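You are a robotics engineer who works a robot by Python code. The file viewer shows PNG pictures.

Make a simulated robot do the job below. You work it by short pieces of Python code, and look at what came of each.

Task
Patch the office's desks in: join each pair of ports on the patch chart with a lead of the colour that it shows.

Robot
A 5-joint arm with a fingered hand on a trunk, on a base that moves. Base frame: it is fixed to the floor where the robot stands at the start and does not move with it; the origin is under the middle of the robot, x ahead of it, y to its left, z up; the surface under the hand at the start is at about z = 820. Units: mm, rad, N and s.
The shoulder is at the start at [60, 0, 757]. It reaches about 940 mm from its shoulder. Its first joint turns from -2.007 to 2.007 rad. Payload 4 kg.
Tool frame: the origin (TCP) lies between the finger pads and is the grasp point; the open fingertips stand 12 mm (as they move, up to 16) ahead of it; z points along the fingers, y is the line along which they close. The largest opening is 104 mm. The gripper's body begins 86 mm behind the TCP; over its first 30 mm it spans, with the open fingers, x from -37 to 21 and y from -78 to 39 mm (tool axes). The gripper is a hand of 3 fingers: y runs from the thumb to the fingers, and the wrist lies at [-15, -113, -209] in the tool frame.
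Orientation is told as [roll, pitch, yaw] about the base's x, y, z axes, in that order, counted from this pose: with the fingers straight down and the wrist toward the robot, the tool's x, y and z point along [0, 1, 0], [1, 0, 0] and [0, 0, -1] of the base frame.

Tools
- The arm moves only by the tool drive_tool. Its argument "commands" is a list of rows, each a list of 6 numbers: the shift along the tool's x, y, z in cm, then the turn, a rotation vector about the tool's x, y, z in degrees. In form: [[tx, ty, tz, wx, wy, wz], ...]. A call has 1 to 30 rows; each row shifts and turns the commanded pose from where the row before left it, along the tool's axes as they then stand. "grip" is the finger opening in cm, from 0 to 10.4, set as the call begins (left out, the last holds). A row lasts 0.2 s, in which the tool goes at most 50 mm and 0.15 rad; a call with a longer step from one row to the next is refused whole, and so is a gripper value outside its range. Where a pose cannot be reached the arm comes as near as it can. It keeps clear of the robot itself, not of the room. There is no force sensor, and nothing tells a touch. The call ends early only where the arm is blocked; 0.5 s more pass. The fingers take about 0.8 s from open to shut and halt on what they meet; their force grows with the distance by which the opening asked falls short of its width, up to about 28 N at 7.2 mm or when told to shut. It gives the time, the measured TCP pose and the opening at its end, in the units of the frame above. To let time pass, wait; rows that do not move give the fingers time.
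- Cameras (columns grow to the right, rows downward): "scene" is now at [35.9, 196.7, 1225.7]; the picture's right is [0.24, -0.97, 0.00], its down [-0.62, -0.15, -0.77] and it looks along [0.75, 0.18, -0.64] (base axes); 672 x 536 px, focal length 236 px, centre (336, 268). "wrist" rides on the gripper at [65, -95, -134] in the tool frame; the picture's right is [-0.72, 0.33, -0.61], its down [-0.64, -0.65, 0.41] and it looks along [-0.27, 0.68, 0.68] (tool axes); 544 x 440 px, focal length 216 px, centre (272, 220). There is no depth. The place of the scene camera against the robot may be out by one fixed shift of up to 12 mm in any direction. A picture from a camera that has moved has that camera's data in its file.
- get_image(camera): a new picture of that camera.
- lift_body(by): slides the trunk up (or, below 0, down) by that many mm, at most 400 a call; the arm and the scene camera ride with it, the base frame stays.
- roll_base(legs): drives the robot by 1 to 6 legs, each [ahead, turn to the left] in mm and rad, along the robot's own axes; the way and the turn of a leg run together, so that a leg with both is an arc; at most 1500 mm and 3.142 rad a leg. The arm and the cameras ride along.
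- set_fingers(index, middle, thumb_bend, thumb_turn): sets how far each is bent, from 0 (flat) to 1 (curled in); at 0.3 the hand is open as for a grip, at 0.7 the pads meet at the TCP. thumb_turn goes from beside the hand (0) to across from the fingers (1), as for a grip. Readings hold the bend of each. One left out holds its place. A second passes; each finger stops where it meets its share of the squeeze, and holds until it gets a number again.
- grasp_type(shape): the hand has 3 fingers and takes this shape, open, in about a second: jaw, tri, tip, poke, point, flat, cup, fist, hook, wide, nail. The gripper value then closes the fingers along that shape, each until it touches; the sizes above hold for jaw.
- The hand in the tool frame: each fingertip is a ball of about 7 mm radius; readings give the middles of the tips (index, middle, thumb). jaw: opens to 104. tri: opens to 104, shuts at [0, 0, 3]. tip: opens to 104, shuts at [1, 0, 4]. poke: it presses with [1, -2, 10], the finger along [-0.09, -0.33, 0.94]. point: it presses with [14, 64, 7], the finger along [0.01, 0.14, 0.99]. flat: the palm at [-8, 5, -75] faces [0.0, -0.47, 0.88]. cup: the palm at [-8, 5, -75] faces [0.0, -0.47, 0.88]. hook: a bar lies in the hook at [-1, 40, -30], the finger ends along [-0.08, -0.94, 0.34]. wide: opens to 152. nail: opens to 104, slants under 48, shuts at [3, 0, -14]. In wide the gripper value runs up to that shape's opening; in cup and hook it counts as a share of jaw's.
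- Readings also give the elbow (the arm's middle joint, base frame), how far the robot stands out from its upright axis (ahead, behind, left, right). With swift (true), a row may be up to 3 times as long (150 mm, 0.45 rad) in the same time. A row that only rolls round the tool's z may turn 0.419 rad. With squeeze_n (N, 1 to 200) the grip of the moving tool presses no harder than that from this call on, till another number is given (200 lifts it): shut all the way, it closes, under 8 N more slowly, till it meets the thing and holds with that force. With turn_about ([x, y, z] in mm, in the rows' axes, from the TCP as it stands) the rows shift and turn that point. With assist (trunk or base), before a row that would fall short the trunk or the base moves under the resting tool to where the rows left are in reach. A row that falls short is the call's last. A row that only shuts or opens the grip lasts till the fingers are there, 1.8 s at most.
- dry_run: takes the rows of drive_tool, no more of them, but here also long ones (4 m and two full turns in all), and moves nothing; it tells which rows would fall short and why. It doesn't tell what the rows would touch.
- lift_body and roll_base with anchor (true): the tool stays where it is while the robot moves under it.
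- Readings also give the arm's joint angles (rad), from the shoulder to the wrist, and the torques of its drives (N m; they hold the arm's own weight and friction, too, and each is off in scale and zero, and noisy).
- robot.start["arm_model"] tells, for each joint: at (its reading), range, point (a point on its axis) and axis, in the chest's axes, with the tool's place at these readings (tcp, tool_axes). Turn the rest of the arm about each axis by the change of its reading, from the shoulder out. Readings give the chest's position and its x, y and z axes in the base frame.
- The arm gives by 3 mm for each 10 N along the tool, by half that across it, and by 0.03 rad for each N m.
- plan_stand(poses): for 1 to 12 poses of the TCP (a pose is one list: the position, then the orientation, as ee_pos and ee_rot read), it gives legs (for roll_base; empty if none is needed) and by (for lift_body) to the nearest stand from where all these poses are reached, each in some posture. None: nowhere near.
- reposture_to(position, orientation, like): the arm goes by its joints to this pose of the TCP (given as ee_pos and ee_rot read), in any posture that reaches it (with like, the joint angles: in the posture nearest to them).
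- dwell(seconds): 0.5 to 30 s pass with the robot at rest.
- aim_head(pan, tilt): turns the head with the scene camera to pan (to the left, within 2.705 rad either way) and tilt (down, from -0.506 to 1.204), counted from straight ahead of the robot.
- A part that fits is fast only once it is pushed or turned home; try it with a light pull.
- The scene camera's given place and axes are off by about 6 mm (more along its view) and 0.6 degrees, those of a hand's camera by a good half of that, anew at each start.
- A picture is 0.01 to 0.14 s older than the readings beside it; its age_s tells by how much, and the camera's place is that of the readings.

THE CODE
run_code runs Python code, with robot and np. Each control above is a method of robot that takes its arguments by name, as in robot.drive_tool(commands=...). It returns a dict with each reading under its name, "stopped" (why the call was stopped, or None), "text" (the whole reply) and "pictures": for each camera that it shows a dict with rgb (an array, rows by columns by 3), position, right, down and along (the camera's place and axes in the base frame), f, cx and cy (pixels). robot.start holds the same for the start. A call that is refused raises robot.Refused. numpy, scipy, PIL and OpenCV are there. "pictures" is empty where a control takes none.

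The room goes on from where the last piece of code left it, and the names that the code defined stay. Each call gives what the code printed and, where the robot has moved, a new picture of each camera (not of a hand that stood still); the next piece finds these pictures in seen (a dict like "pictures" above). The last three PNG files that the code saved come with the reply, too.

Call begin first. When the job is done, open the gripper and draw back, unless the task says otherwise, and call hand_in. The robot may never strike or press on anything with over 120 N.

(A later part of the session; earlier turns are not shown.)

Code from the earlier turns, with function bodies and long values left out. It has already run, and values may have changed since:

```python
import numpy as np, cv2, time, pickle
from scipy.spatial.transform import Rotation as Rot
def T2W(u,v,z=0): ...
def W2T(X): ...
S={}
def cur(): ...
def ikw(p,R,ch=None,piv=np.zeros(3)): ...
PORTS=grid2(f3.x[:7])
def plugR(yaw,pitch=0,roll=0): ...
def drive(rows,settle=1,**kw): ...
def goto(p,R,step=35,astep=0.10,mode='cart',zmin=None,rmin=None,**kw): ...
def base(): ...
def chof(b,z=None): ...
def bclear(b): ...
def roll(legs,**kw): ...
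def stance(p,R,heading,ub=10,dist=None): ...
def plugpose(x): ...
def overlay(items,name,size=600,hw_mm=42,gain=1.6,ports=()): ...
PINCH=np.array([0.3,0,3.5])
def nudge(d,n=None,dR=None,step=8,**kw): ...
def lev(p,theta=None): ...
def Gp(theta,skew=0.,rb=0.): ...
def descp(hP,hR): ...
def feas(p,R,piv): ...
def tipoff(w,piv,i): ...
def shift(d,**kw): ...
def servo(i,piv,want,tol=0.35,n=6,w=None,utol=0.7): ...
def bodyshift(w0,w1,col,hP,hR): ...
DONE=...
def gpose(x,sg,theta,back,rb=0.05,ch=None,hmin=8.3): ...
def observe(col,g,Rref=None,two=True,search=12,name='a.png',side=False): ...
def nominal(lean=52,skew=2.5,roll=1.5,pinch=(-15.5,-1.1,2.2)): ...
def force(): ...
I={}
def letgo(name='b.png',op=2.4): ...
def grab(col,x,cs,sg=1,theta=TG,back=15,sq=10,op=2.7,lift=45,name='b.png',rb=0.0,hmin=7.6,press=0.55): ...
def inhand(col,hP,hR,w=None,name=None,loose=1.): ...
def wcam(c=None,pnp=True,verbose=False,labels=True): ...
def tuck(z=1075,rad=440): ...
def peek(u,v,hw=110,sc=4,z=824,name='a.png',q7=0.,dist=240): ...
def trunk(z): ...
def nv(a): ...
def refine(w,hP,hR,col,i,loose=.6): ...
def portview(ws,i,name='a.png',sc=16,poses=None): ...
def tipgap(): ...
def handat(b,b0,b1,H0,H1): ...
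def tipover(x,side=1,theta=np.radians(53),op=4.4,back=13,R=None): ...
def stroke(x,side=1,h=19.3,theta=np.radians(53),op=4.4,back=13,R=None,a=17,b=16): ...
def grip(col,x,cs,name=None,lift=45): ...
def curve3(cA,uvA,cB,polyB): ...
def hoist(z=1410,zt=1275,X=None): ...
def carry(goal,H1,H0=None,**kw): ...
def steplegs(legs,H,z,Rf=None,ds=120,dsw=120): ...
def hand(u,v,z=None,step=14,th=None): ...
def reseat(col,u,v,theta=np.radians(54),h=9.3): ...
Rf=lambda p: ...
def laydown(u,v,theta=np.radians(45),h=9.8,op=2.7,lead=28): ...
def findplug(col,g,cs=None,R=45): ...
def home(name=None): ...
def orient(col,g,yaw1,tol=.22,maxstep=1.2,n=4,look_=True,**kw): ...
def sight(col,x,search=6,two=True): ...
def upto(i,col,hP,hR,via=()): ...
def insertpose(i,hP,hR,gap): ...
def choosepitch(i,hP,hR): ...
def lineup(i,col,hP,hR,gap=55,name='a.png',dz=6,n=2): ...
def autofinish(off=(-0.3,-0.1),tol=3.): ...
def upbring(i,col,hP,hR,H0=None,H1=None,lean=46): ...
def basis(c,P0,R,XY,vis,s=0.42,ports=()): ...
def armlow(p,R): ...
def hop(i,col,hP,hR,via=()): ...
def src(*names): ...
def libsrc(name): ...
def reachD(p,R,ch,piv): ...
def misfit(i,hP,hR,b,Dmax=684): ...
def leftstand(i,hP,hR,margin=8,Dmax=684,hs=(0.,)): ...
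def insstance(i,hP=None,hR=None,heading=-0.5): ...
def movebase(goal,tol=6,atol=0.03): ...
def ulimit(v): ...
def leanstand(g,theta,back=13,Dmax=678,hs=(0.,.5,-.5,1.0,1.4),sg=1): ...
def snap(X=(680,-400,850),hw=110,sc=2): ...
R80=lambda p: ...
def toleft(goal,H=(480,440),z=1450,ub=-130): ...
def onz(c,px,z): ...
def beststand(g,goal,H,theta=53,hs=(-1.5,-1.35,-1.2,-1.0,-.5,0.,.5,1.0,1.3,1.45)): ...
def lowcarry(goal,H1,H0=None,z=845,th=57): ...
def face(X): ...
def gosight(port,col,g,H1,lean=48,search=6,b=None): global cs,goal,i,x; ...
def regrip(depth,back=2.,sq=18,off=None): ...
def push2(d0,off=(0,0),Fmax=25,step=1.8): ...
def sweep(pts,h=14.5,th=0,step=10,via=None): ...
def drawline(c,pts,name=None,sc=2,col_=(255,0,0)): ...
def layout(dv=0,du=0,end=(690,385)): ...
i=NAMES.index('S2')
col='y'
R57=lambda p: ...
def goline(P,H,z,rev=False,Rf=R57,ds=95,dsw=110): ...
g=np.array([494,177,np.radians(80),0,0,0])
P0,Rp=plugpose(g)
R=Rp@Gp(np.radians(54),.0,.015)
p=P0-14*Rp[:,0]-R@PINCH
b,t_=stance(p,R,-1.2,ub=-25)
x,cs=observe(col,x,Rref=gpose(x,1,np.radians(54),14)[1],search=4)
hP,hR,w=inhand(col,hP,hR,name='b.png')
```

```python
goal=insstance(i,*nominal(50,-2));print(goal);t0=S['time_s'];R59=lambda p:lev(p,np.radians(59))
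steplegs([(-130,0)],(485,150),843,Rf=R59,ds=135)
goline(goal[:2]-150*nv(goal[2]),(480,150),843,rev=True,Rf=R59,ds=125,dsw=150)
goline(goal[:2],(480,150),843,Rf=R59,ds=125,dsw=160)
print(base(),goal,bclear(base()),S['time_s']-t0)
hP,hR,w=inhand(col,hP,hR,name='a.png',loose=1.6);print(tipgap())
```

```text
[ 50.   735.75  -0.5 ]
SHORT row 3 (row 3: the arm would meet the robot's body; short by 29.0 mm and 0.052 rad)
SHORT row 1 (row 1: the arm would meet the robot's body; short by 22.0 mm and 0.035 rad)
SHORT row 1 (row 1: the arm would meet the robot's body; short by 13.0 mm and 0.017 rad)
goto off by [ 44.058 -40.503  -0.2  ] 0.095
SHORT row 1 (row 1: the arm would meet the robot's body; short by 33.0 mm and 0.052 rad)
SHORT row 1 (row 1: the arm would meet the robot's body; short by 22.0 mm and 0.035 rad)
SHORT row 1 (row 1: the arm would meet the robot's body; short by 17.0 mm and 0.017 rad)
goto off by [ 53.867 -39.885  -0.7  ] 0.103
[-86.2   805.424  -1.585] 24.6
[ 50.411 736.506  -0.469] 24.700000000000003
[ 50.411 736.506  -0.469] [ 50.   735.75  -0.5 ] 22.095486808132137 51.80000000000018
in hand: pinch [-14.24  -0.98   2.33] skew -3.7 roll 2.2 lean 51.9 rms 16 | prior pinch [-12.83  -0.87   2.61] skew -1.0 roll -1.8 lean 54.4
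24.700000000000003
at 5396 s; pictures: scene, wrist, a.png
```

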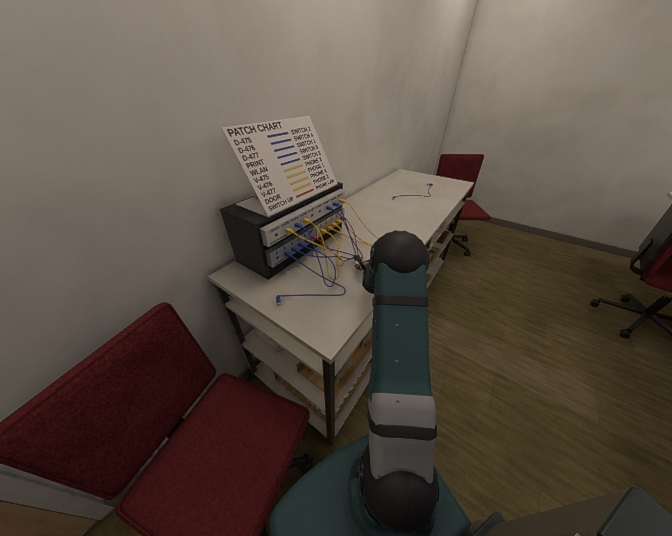

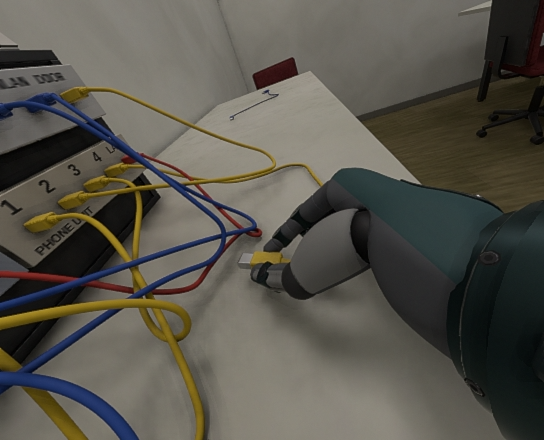

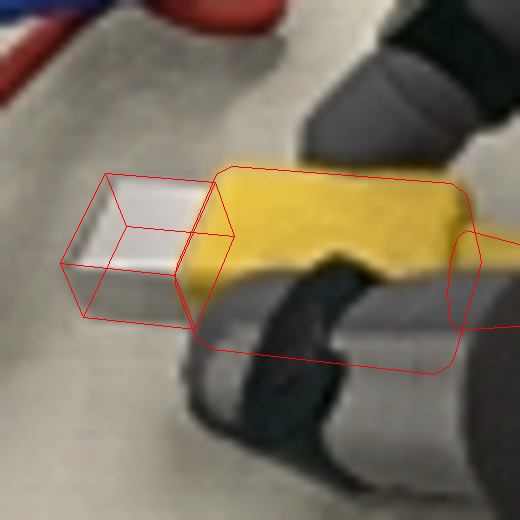

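```python
I['grasp']=nominal(52,-5,1,(-14.2,-0.9,2.5))
hand(485,135,905,step=16,th=70);trunk(1070)
hand(560,115,1045,step=20,th=76);hand(660,110,1028,step=18,th=60)
hP,hR,w=inhand(col,hP,hR,loose=1.5);hP,hR=lineup(i,col,hP,hR,gap=36,n=1);print(tipgap())
def near(off=(0,0)):
    i,col,hP,hR,piv=[I[k] for k in('i','col','hP','hR','piv')];off=np.array(off,float)
    R=feas(*insertpose(i,hP,hR,0),piv)[1];p,R,_=feas(PORTS[i]+T2W(-12,0,0)-R@piv,R,piv);goto(p,R,step=12,astep=.04)
    w=servo(i,piv,[-8,*off],tol=.8,n=1,utol=2);P,R,q=refine(w,hP,hR,col,i,loose=1.2);d=W2T(w['tR']@(P+12*R[:,0]-piv));print('near fit:',descp(P,R),'rms %.0f'%q,'tip moved',np.round(d,2))
    piv=P+12*R[:,0];I.update(hP=P,hR=R,piv=piv);w=servo(i,piv,[-2.2,*off],n=3);print(tipoff(w,piv,i),'F %.1f'%force(),np.degrees(Rot.from_matrix(plugR(0).T@w['tR']@R).as_rotvec()))
    portview([w],i,'b.png');overlay([(w,w['tp']+w['tR']@P,w['tR']@R)],'a.png',size=600,hw_mm=24,ports=[i],gain=1.5);return w
w=near((-0.2,0.3))
```

```text
in hand: pinch [-14.3   -0.57   2.22] skew 0.0 roll 1.5 lean 50.6 rms 18 | prior pinch [-14.12  -1.19   2.5 ] skew -1.3 roll 1.0 lean 52.1
in hand: pinch [-14.1   -0.81   2.15] skew -0.1 roll 1.2 lean 47.7 rms 17 | prior pinch [-14.12  -1.19   2.5 ] skew -1.3 roll 1.0 lean 52.1
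misfit 0.11 roll,pitch(down),yaw [-0.2  0.3 -0.6] (array([0.34 , 1.144, 0.63 , 0.349, 1.051]), True)
25.200000000000003
near fit: pinch [-14.49  -0.96   2.72] skew 0.1 roll 1.9 lean 45.3 rms 18 tip moved [0.5  0.14 0.57]
[-2.18  -0.163  0.16 ] F 0.1 [ 0.339 -1.915 -0.89 ]
at 5407 s; pictures: scene, wrist, b.png, a.png
```

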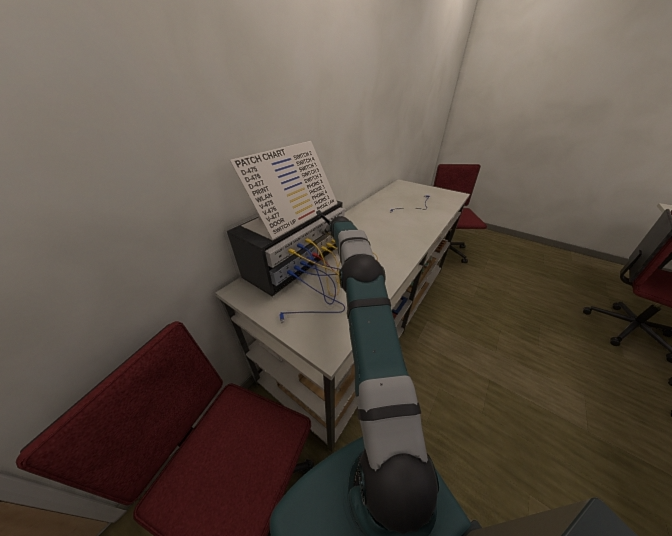

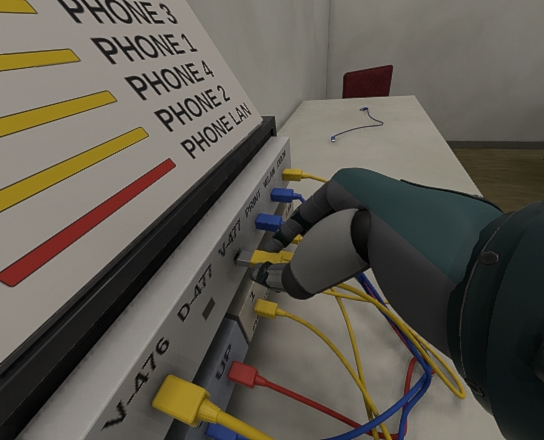

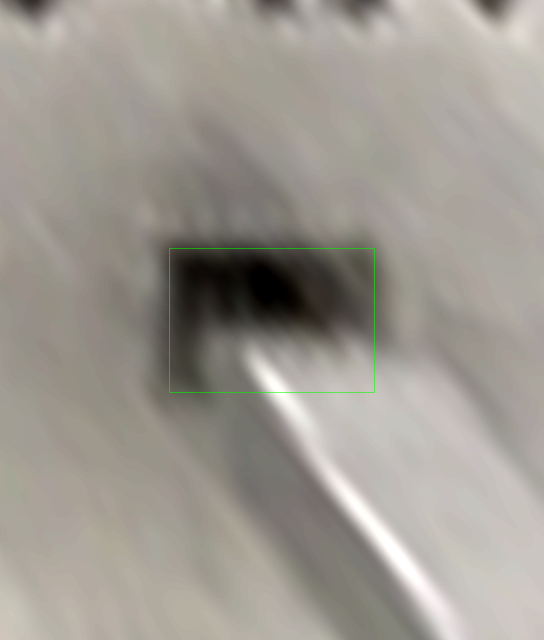

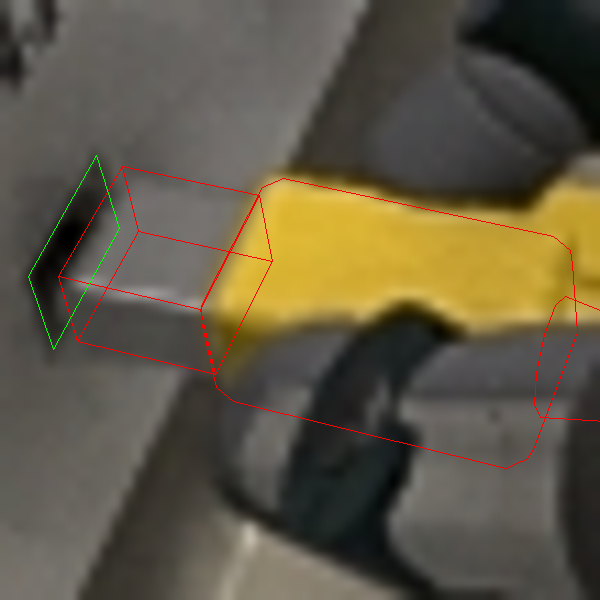

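```python
def creep(off,gs=(-1.2,-.3,.6,1.5,2.4),w0=None):
    i,col,hP,hR,piv=[I[k] for k in('i','col','hP','hR','piv')];off=np.array(off,float);w0=w0 or wcam();w=w0;ws=[]
    for g in gs:
        w=servo(i,piv,[g,*off],n=2,w=w,tol=.35,utol=.5);bs=bodyshift(w0,w,col,hP,hR);t=tipoff(w,piv,i);F=force();print(' ',np.round(t,2),np.round(bs,2),'depth %.1f F %.1f'%(t[0]-bs[0]/1.05,F));ws.append(w)
        if bs[0]>.55 or F>2: break
    I.update(w0=w0,w=w,off=off);portview(ws[-2:],i,'b.png');return w
w=creep((0.0,0.7),w0=w)
```

```text
[-0.53 -0.62  1.2 ] [-0.02  0.23 -0.48] depth -0.5 F -0.0
  [0.01 0.38 0.71] [-0.08  0.35 -0.72] depth 0.1 F -0.5
  [0.23 0.04 0.4 ] [-0.08  0.33 -0.67] depth 0.3 F -0.3
  [ 0.91 -0.38  0.46] [-0.15  0.32 -0.67] depth 1.1 F 0.0
  [3.03 0.18 1.26] [ 0.17  1.41 -2.68] depth 2.9 F 2.3
at 5414 s; pictures: scene, wrist, b.png
```

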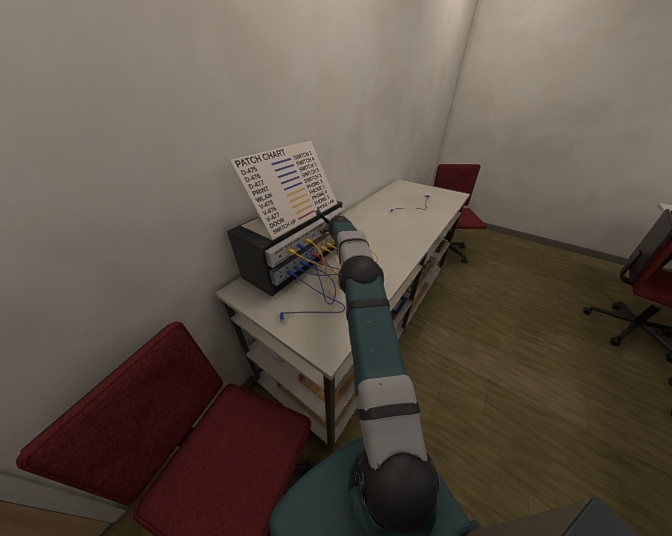

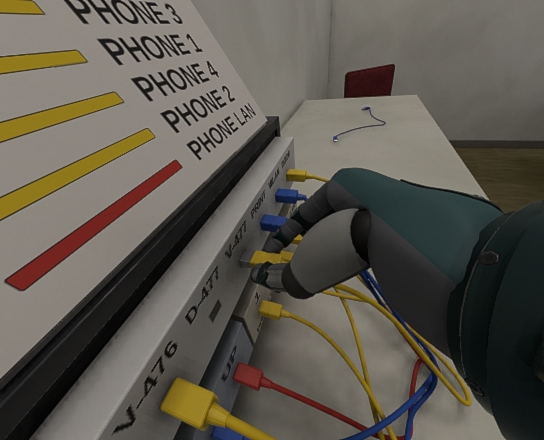

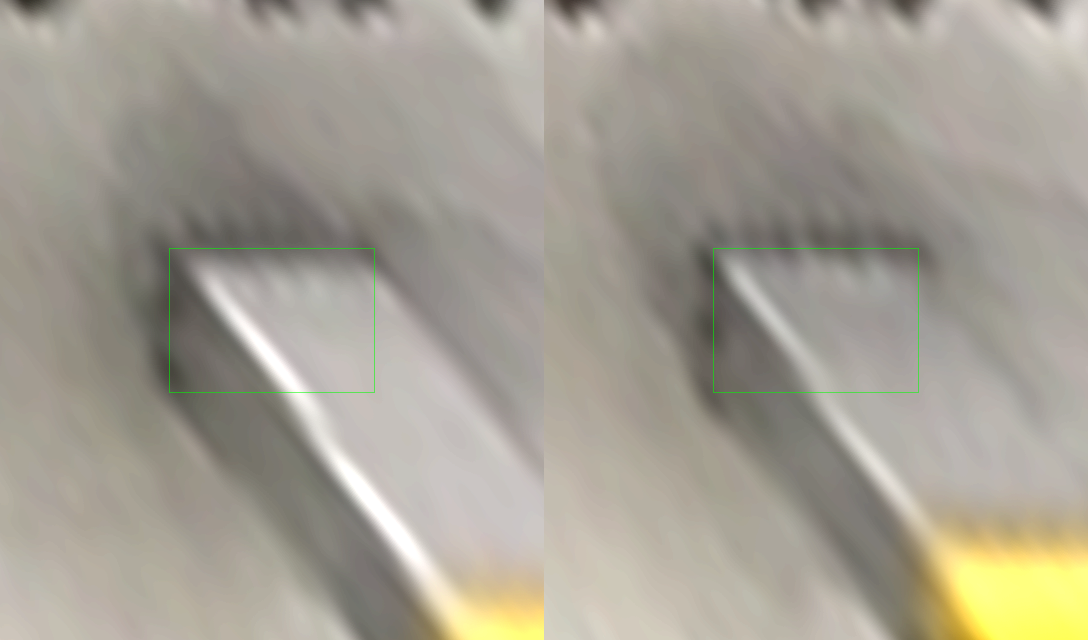

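```python
I['off']=np.array([-0.1,0.4])
ok=home()
if ok: letgo()
else: portview([I['w0'],I['w']],I['i'],'b.png')
print(ok,DONE)
```

```text
[5.3 0.3 1.5] [ 1.   1.5 -4.5] depth 4.3 F 5.1 sq 10 gap 24.5
  [ 6.7 -0.1  2. ] [ 0.6  1.3 -4.5] depth 6.0 F 6.0 sq 10 gap 23.8
  [ 8.  -0.2  1.4] [ 1.1  1.2 -4.1] depth 7.0 F 8.9 sq 10 gap 23.8
  [10.  -0.1  1.2] [ 1.8  1.1 -4.1] depth 8.3 F 10.3 sq 14 gap 23.9
  [12.7  0.2  0.9] [ 1.5  0.5 -3.2] depth 11.2 F 10.1 sq 14 gap 23.9
  [14.7 -0.2  0.7] [ 1.1  0.9 -3.3] depth 13.7 F 10.9 sq 14 gap 22.6
  [15.3 -0.4  0.6] [ 1.7  1.1 -3.3] depth 13.7 F 14.6 sq 14 gap 22.6
pulled with 3.0 N [11.792  0.168 -1.247]
gap to the panel -0.7 0.2
True {'P4': 'y', 'PLAN': 'r', 'S5': 'b', 'SUP': 'r', 'P3': 'y', 'P2': 'y', 'P1': 'y', 'DOOR': 'y', 'PRINT': 'b', 'V476': 'y', 'S4': 'b', 'D476': 'b', 'S3': 'b', 'WLAN': 'b', 'S2': 'b', 'V475': 'y', 'V477': 'y'}
at 5426 s; pictures: scene, wrist, b.png
```

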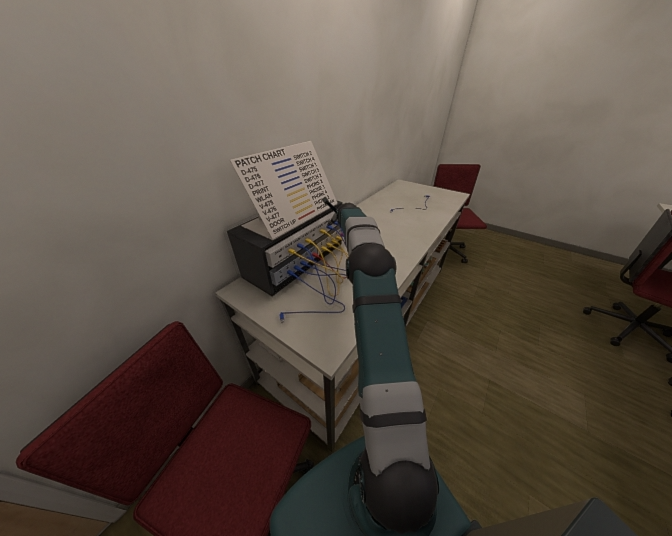

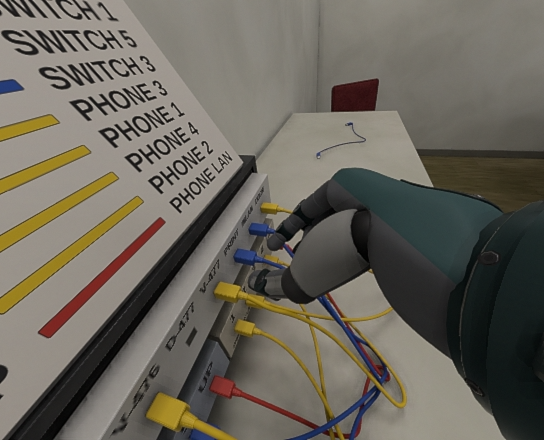

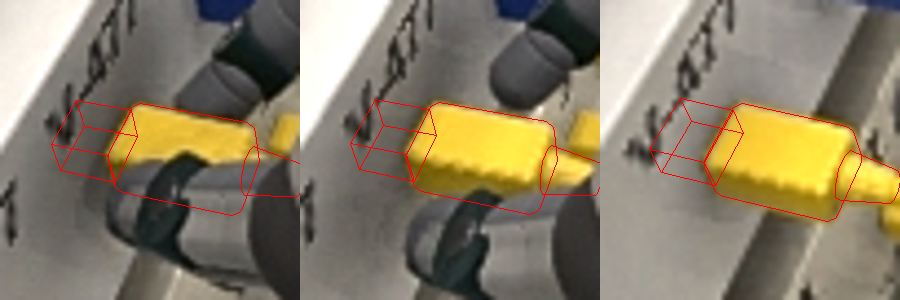

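```python
shift([-30,0,50]);tuck();trunk(975);tuck();face((650,470))
x=orient('b',[645,477,np.radians(143)],np.radians(48),maxstep=1.0,tol=.2)
print(x[:2],np.degrees(x[2]))
```

```text
found [642.204 477.861] 141.38590702162276 [np.float64(0.15), np.float64(0.15), np.float64(0.15), np.float64(0.15), np.float64(0.45)]
tip at [634.128 460.363 830.418] wrist 0.08
found [673.032 491.14 ] 81.49554183301417 [np.float64(0.12)]
tip at [651.977 489.387 830.307] wrist 0.04
found [695.616 478.003] 40.279250119928115 [np.float64(0.07)]
[695.616 478.003] 40.279250119928115
at 5459 s; pictures: scene, wrist, b.png, a.png
```

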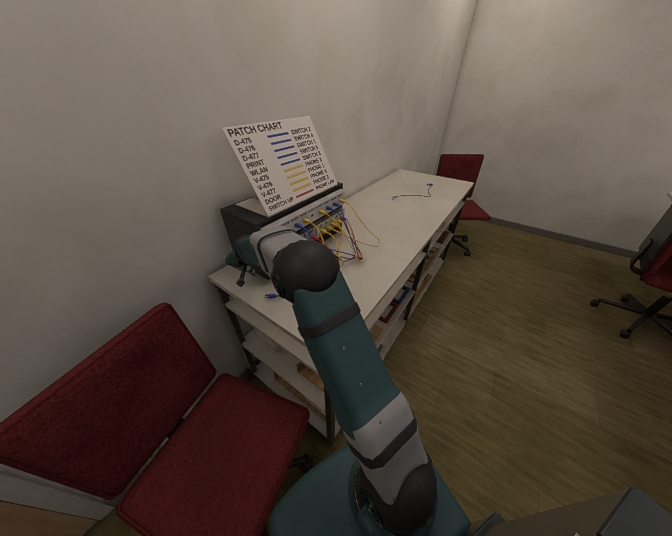

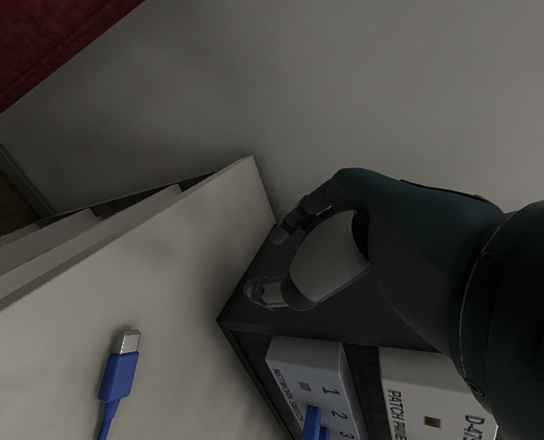

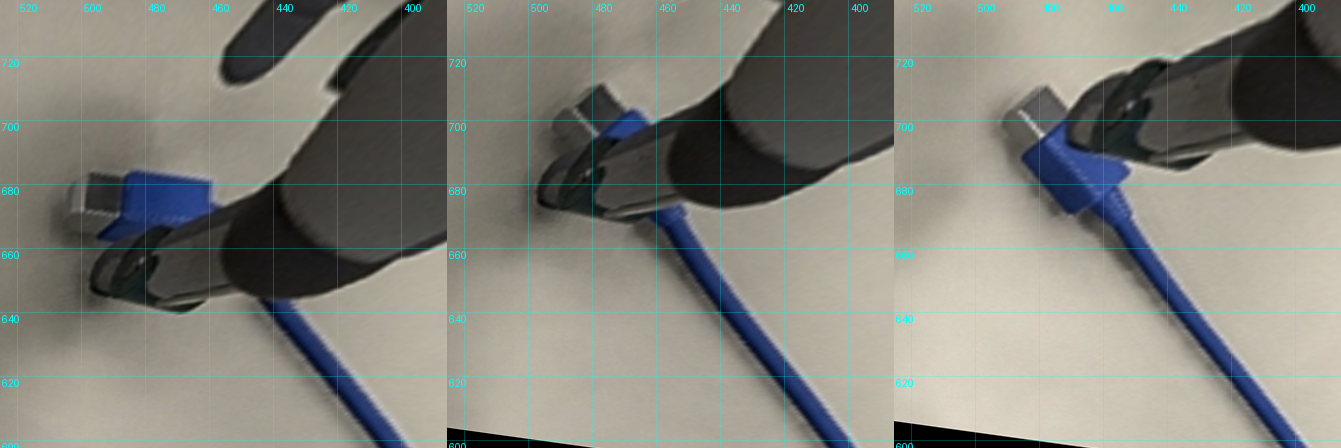

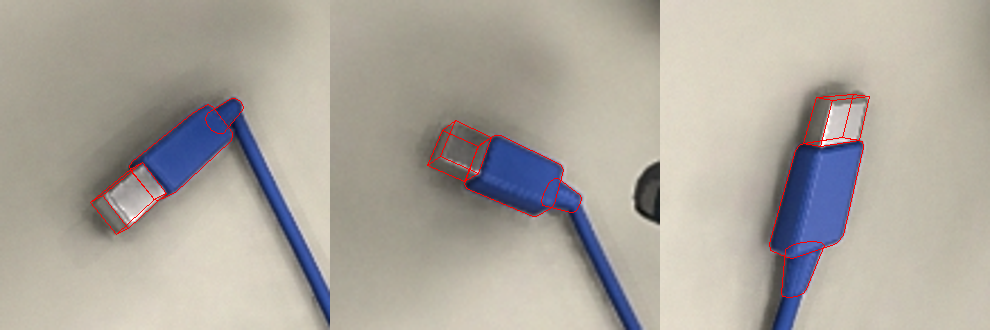

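```python
col='b'; gosight('D475','b',x,(665,420),lean=51)
```

```text
goal [ 11.498 914.025   0.   ]
[ 15.   527.14  -1.5 ] [[0.0, 0.07], [-390.56, 0.0], [0.0, 1.43], [50.0, 0.0]]
plug [695.9 478. ] yaw 38.8 lift -1.0 pitch -2.6 roll -5.0 rms 0.08
[(np.float64(0.083), -5), (np.float64(0.097), 101), (np.float64(0.113), -5), (np.float64(0.115), -78)]
[695.9 478. ] yaw 38.8 lift -1.0 pitch -2.6 roll -5.0 skew 3.9
at 5480 s; pictures: scene, wrist, a.png
```

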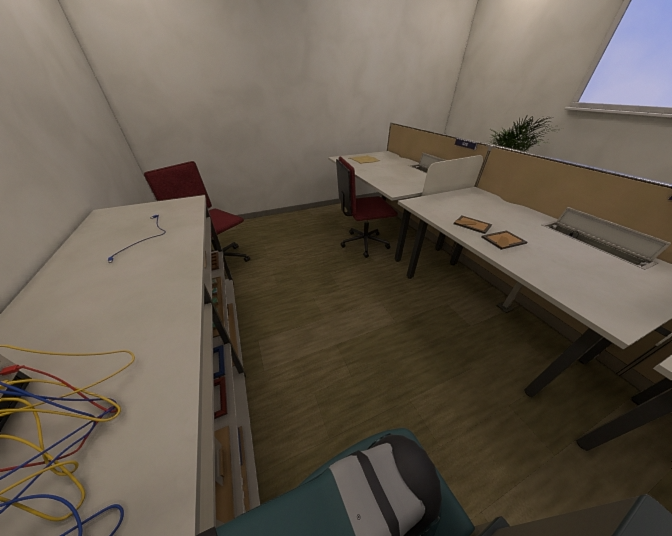

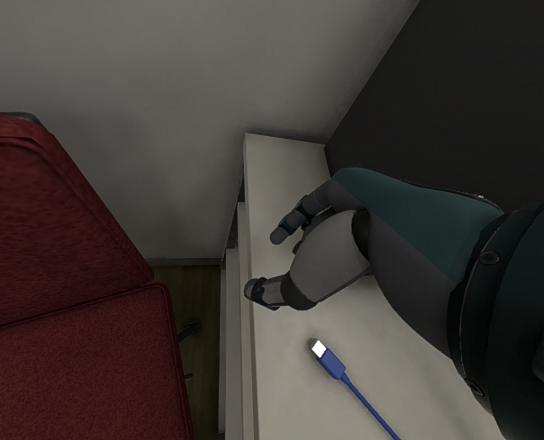

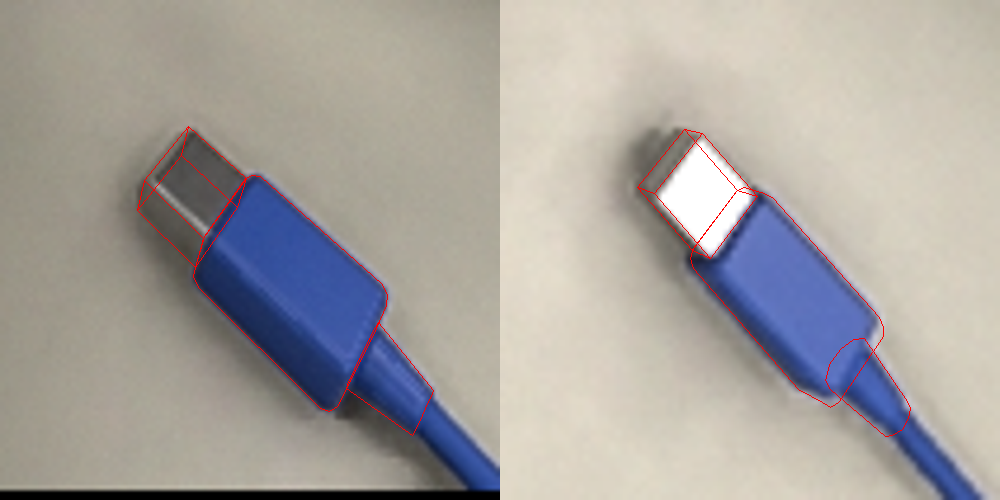

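```python
hP,hR=grip(col,x,cs,lift=14); print(tipgap(), W2T(cur()[0]), base())
```

```text
skew 3.9 q [-1.441  0.648  1.934 -0.533  1.037]
before closing: pinch [-15.49   1.15   3.35] skew 4.0 roll 0.0 lean 53.4 wrist 1.3
Traceback (most recent call last):
  File "code314", line 1, in <module>
    hP,hR=grip(col,x,cs,lift=14); print(tipgap(), W2T(cur()[0]), base())
          ~~~~^^^^^^^^^^^^^^^^^^
  File "code148", line 14, in grip
    hP,hR=grab(col,x,cs,theta=np.radians(53),back=15,sq=10,name=name,press=1.15,hmin=7.3,lift=lift);hP,hR,w=inhand(col,hP,hR,name='b.png')
          ~~~~^^^^^^^^^^^^^^^^^^^^^^^^^^^^^^^^^^^^^^^^^^^^^^^^^^^^^^^^^^^^^^^^^^^^^^^^^^^^^^^^^^^^^
RuntimeError: did not close 17.7
at 5491 s; pictures: scene, wrist
```

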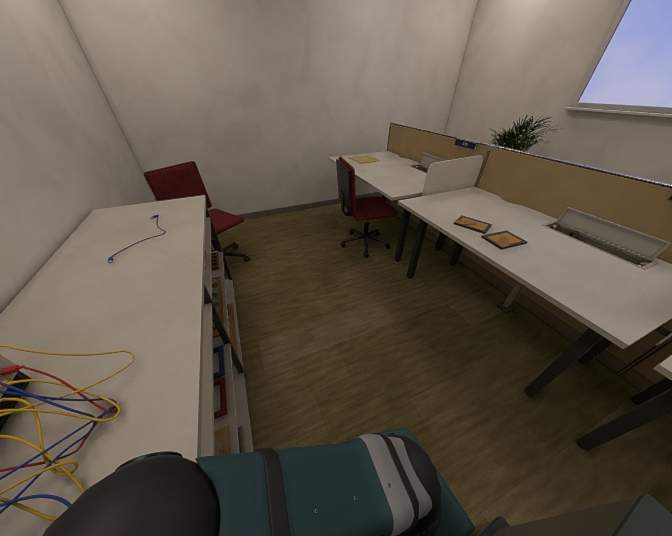

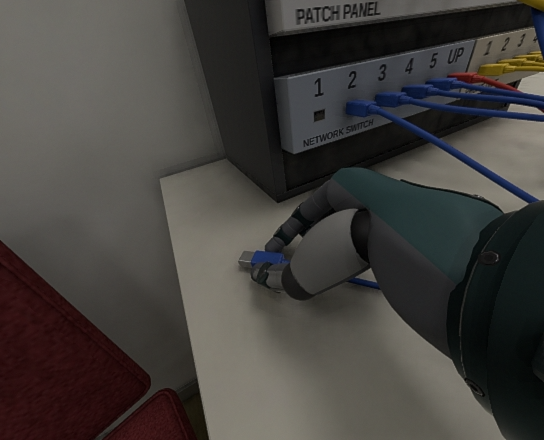

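```python
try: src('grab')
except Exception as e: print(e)
try: libsrc('grab')
except Exception as e: print(e)
print(tipgap(), W2T(cur()[0]), force())
from PIL import Image
w=wcam()
im=Image.fromarray(w['rgb']).crop((210,200,350,320)).resize((980,840),Image.BICUBIC);im.save('a.png')
print({k:v for k,v in LAST.items() if k not in('pictures','text')} if 'LAST' in globals() else '')
```

```text
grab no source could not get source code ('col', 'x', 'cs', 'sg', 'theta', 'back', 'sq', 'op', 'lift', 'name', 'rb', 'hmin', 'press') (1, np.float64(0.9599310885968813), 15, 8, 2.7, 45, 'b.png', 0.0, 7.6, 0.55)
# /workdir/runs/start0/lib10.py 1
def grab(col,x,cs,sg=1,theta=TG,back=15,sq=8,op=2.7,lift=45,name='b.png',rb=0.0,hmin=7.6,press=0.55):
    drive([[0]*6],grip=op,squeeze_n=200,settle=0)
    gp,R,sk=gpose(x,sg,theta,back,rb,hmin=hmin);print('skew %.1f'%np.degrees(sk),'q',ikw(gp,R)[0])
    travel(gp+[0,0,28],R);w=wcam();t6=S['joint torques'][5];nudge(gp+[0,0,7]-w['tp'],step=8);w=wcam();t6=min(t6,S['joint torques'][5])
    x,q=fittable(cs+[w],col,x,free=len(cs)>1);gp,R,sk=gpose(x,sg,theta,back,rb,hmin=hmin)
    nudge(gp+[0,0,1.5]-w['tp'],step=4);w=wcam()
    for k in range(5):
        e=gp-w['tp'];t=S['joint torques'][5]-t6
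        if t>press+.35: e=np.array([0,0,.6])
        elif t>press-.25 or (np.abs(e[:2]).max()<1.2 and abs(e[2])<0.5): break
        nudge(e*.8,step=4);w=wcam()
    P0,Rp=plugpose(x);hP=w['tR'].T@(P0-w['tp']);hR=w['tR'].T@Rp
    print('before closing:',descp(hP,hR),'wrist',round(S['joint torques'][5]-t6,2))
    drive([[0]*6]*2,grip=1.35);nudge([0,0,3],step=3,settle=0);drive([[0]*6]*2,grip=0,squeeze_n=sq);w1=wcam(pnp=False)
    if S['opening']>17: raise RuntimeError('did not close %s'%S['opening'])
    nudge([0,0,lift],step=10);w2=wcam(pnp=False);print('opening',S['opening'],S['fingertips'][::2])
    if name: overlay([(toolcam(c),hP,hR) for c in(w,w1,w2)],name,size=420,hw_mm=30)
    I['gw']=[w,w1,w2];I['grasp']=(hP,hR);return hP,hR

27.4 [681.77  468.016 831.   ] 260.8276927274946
at 5491 s; pictures: a.png
```

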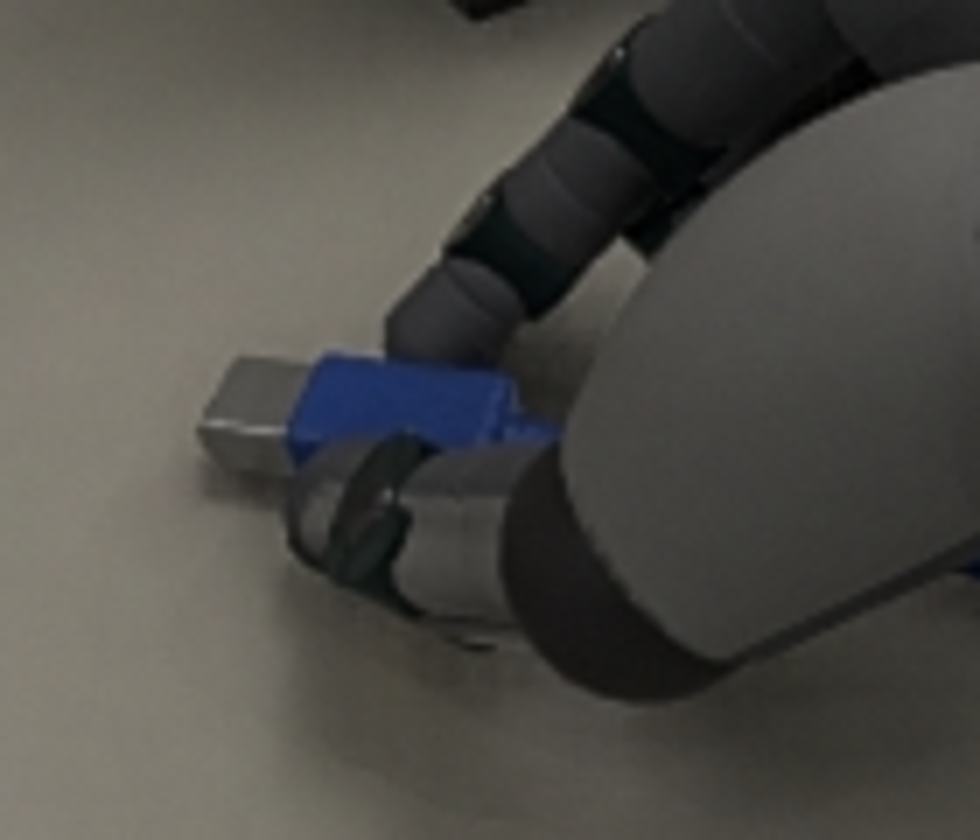

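```python
print(S['opening'],S['fingertips'],S['joint torques'])
drive([[0]*6]*2,grip=0,squeeze_n=10);print(S['opening'],S['fingertips'],tipgap())
w=wcam();P0,Rp=plugpose(x);hP=w['tR'].T@(P0-w['tp']);hR=w['tR'].T@Rp
nudge([0,0,14],step=7)
hP,hR,w=inhand(col,hP,hR,name='b.png');print(S['opening'],tipgap())
```

```text
17.7 [[0.4, 13.3, 3.5], [-7.9, -2.8, -58.2], [2.4, -14.1, 2.0]] [0.13, -16.17, 0.09, -6.75, -0.04, -1.0, 0.0]
16.6 [[0.4, 13.3, 3.5], [-9.8, -2.6, -56.6], [2.3, -14.2, 2.9]] 27.5
in hand: pinch [-14.26   0.15   3.01] skew 0.8 roll 2.8 lean 47.4 rms 11 | prior pinch [-14.21   0.15   2.5 ] skew -1.3 roll 1.0 lean 52.1
16.3 27.5
at 5492 s; pictures: scene, wrist, b.png
```

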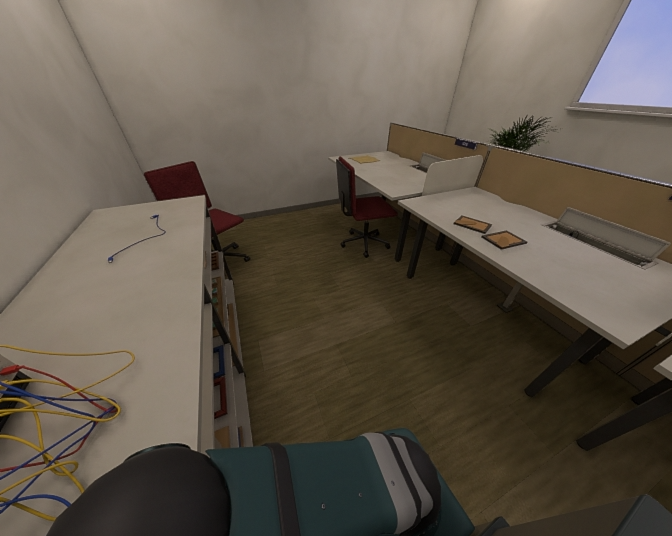

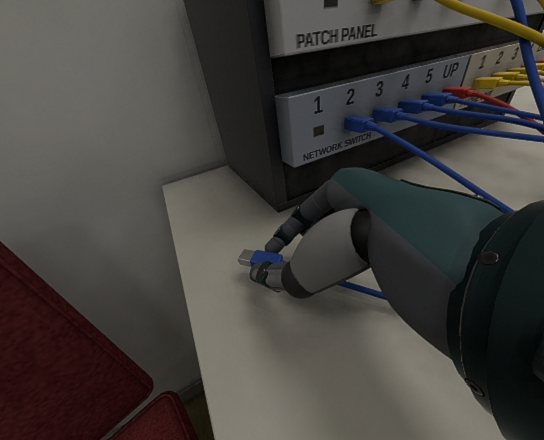

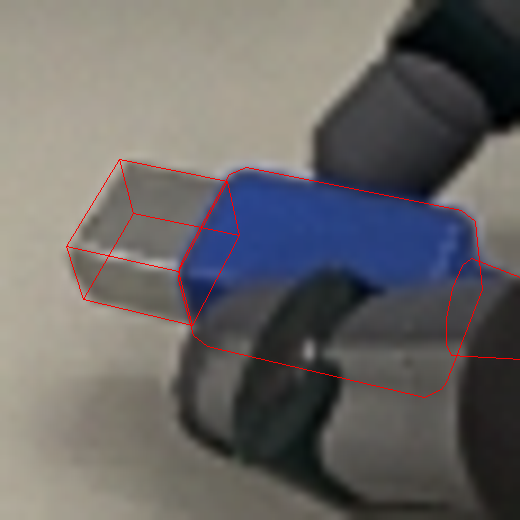

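```python
lowcarry(goal,(665,420),(675,455))
hP,hR,w=inhand(col,hP,hR,name='b.png');print(tipgap(),W2T(cur()[0]))
```

```text
legs [[0.0, 0.07], [-390.44, 0.0], [0.0, 1.43], [50.0, 0.0]]
[ 11.592 916.645   0.004] 8.049210321970406
in hand: pinch [-15.15   0.02   2.91] skew -1.2 roll 3.5 lean 48.8 rms 14 | prior pinch [-14.2   0.1   2.5] skew -1.3 roll 1.0 lean 52.1
25.2 [691.115 419.121 844.8  ]
at 5535 s; pictures: scene, wrist, b.png
```

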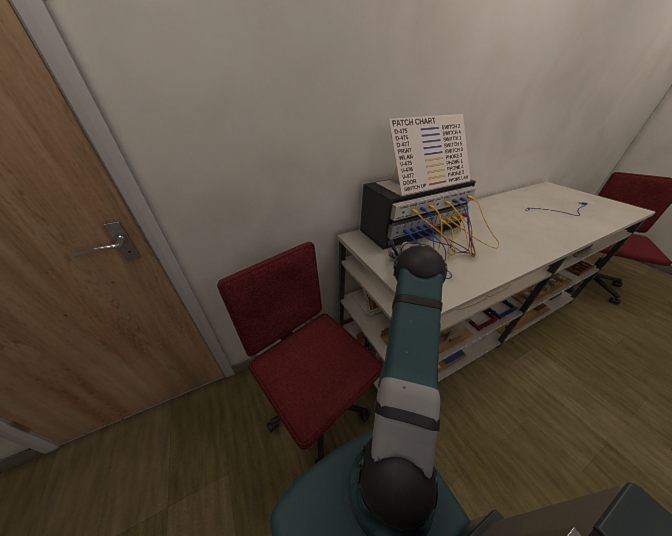

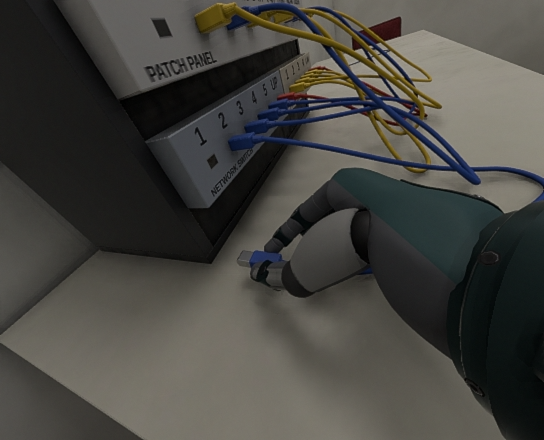

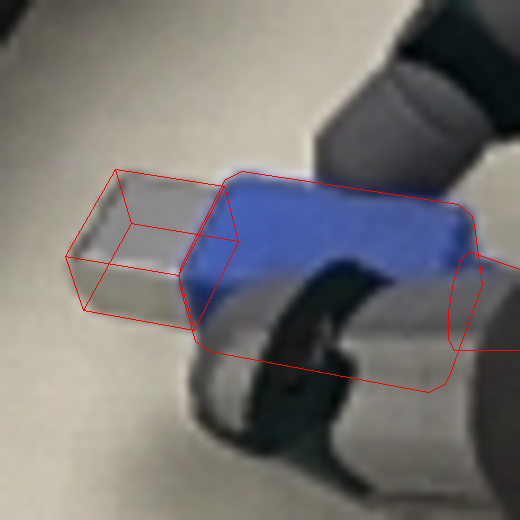

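```python
hP,hR=hop(i,col,hP,hR,via=[(660,390,985)])
```

```text
in hand: pinch [-15.5    0.54   2.02] skew 0.5 roll -0.3 lean 48.5 rms 14 | prior pinch [-14.23   0.5    2.5 ] skew -1.3 roll 1.0 lean 52.1
in hand: pinch [-15.69   0.33   2.73] skew -0.1 roll 0.4 lean 43.4 rms 15 | prior pinch [-14.23   0.5    2.5 ] skew -1.3 roll 1.0 lean 52.1
in hand: pinch [-15.69   0.37   2.68] skew -0.2 roll 0.3 lean 42.8 rms 17 | prior pinch [-14.23   0.5    2.5 ] skew -1.3 roll 1.0 lean 52.1
misfit 1.49 roll,pitch(down),yaw [ 1.1 -4.   2.2] (array([0.753, 1.109, 0.682, 0.367, 1.074]), True)
25.2
at 5543 s; pictures: scene, wrist, a.png
```

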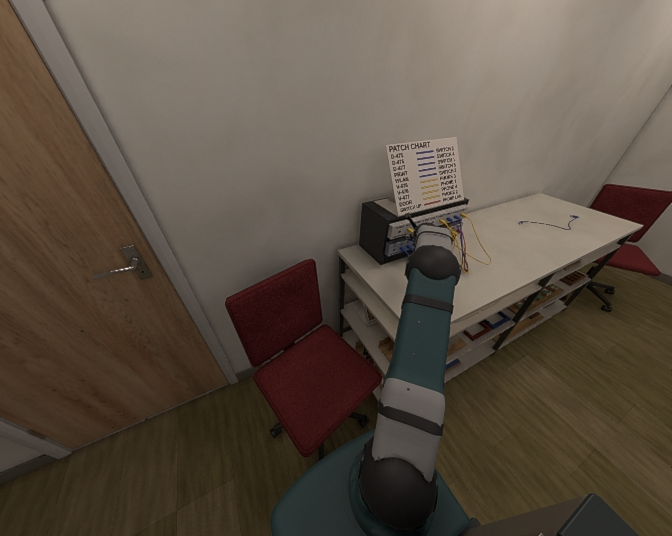

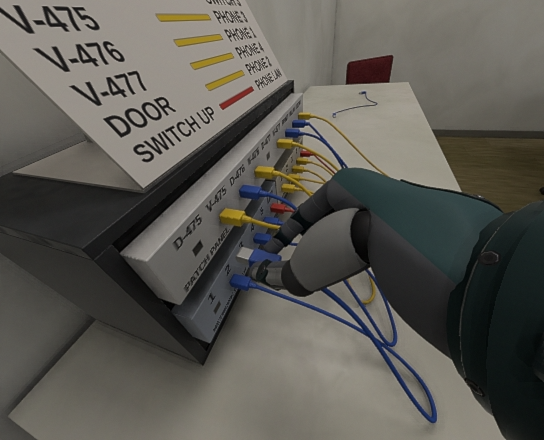

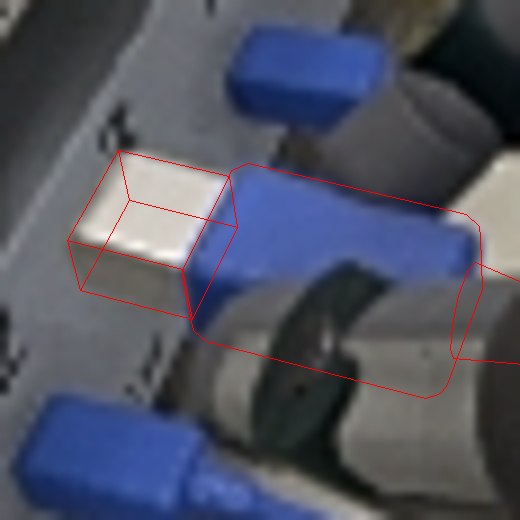

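```python
w=near((-0.3,0.5))
```

```text
near fit: pinch [-15.79   0.3    2.81] skew 2.1 roll -0.1 lean 45.5 rms 18 tip moved [ 0.03 -1.01 -1.44]
[-2.51  -0.775 -0.106] F -0.2 [ 0.694 -1.102 -0.205]
at 5549 s; pictures: scene, wrist, b.png, a.png
```

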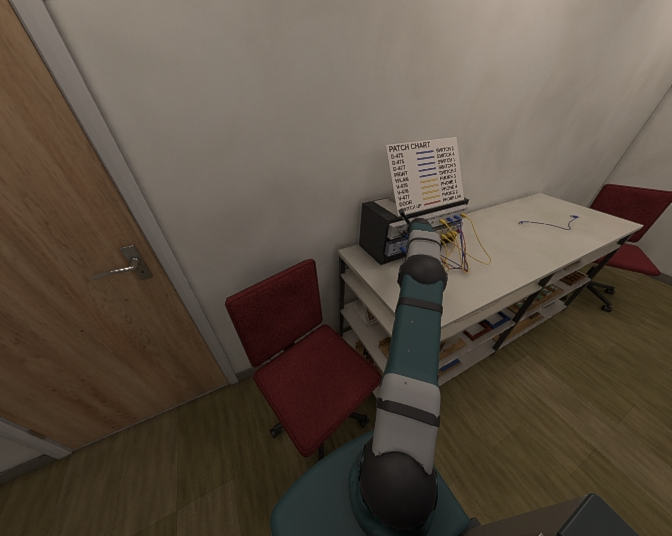

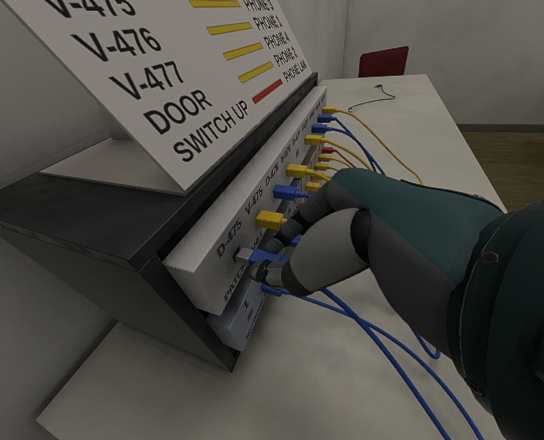

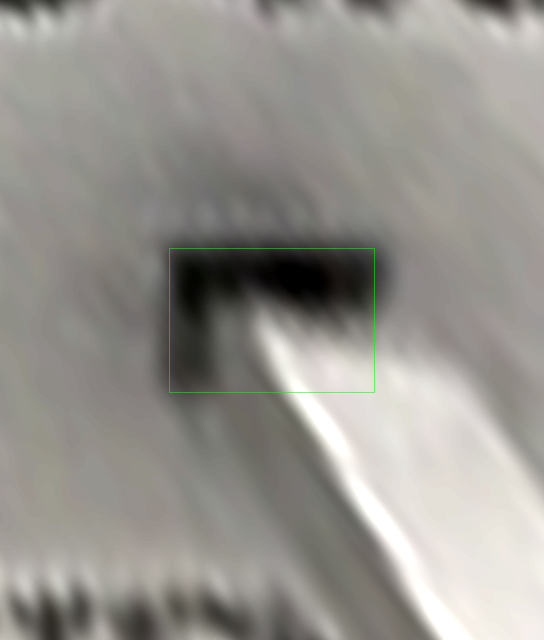

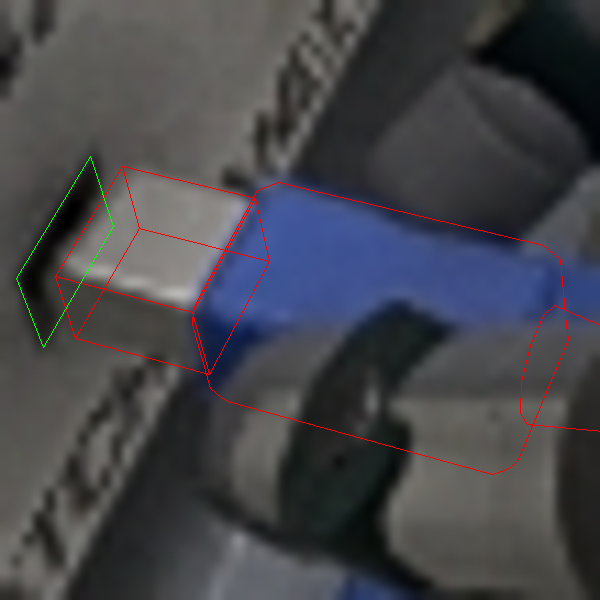

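```python
w=creep((-0.3,0.4),w0=w)
```

```text
[-0.73 -0.58  0.46] [ 0.17  0.58 -0.29] depth -0.9 F -0.5
  [-0.73 -0.58  0.46] [ 0.17  0.58 -0.29] depth -0.9 F -0.5
  [ 0.39 -0.39  0.24] [0.19 0.11 1.44] depth 0.2 F 0.2
  [1.39 0.07 0.74] [0.74 0.16 1.01] depth 0.7 F 2.7
at 5554 s; pictures: scene, wrist, b.png
```

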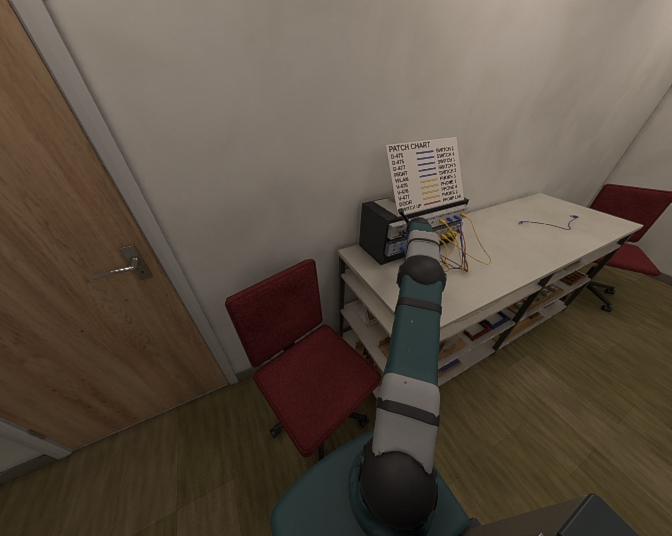

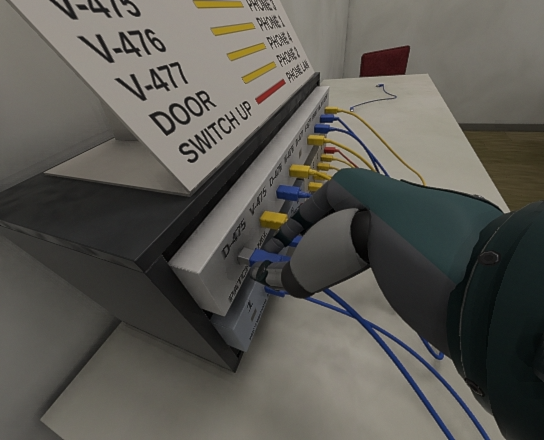

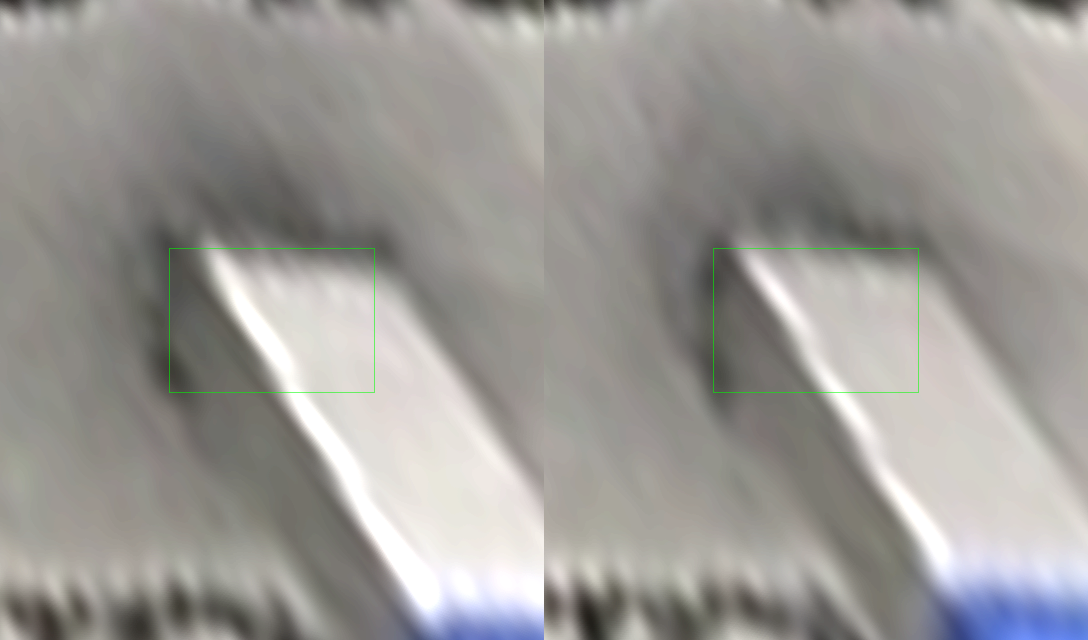

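```python
i,col,hP,hR,piv,w0=[I[k] for k in('i','col','hP','hR','piv','w0')];ws=[]
for g in (2.3,3.3):
    w=servo(i,piv,[g,-0.1,0.3],n=2,w=w,tol=.35,utol=.5);bs=bodyshift(w0,w,col,hP,hR);t=tipoff(w,piv,i);F=force();print(' ',np.round(t,2),np.round(bs,2),'depth %.1f F %.1f'%(t[0]-bs[0]/1.05,F));ws.append(w)
    if F>5: break
I['w']=w;portview(ws,i,'b.png')
```

```text
[ 2.33  0.19 -0.46] [0.72 0.45 0.37] depth 1.7 F 2.0
  [3.06 0.18 0.78] [ 0.97  0.95 -1.02] depth 2.1 F 2.2
at 5557 s; pictures: scene, wrist, b.png
```

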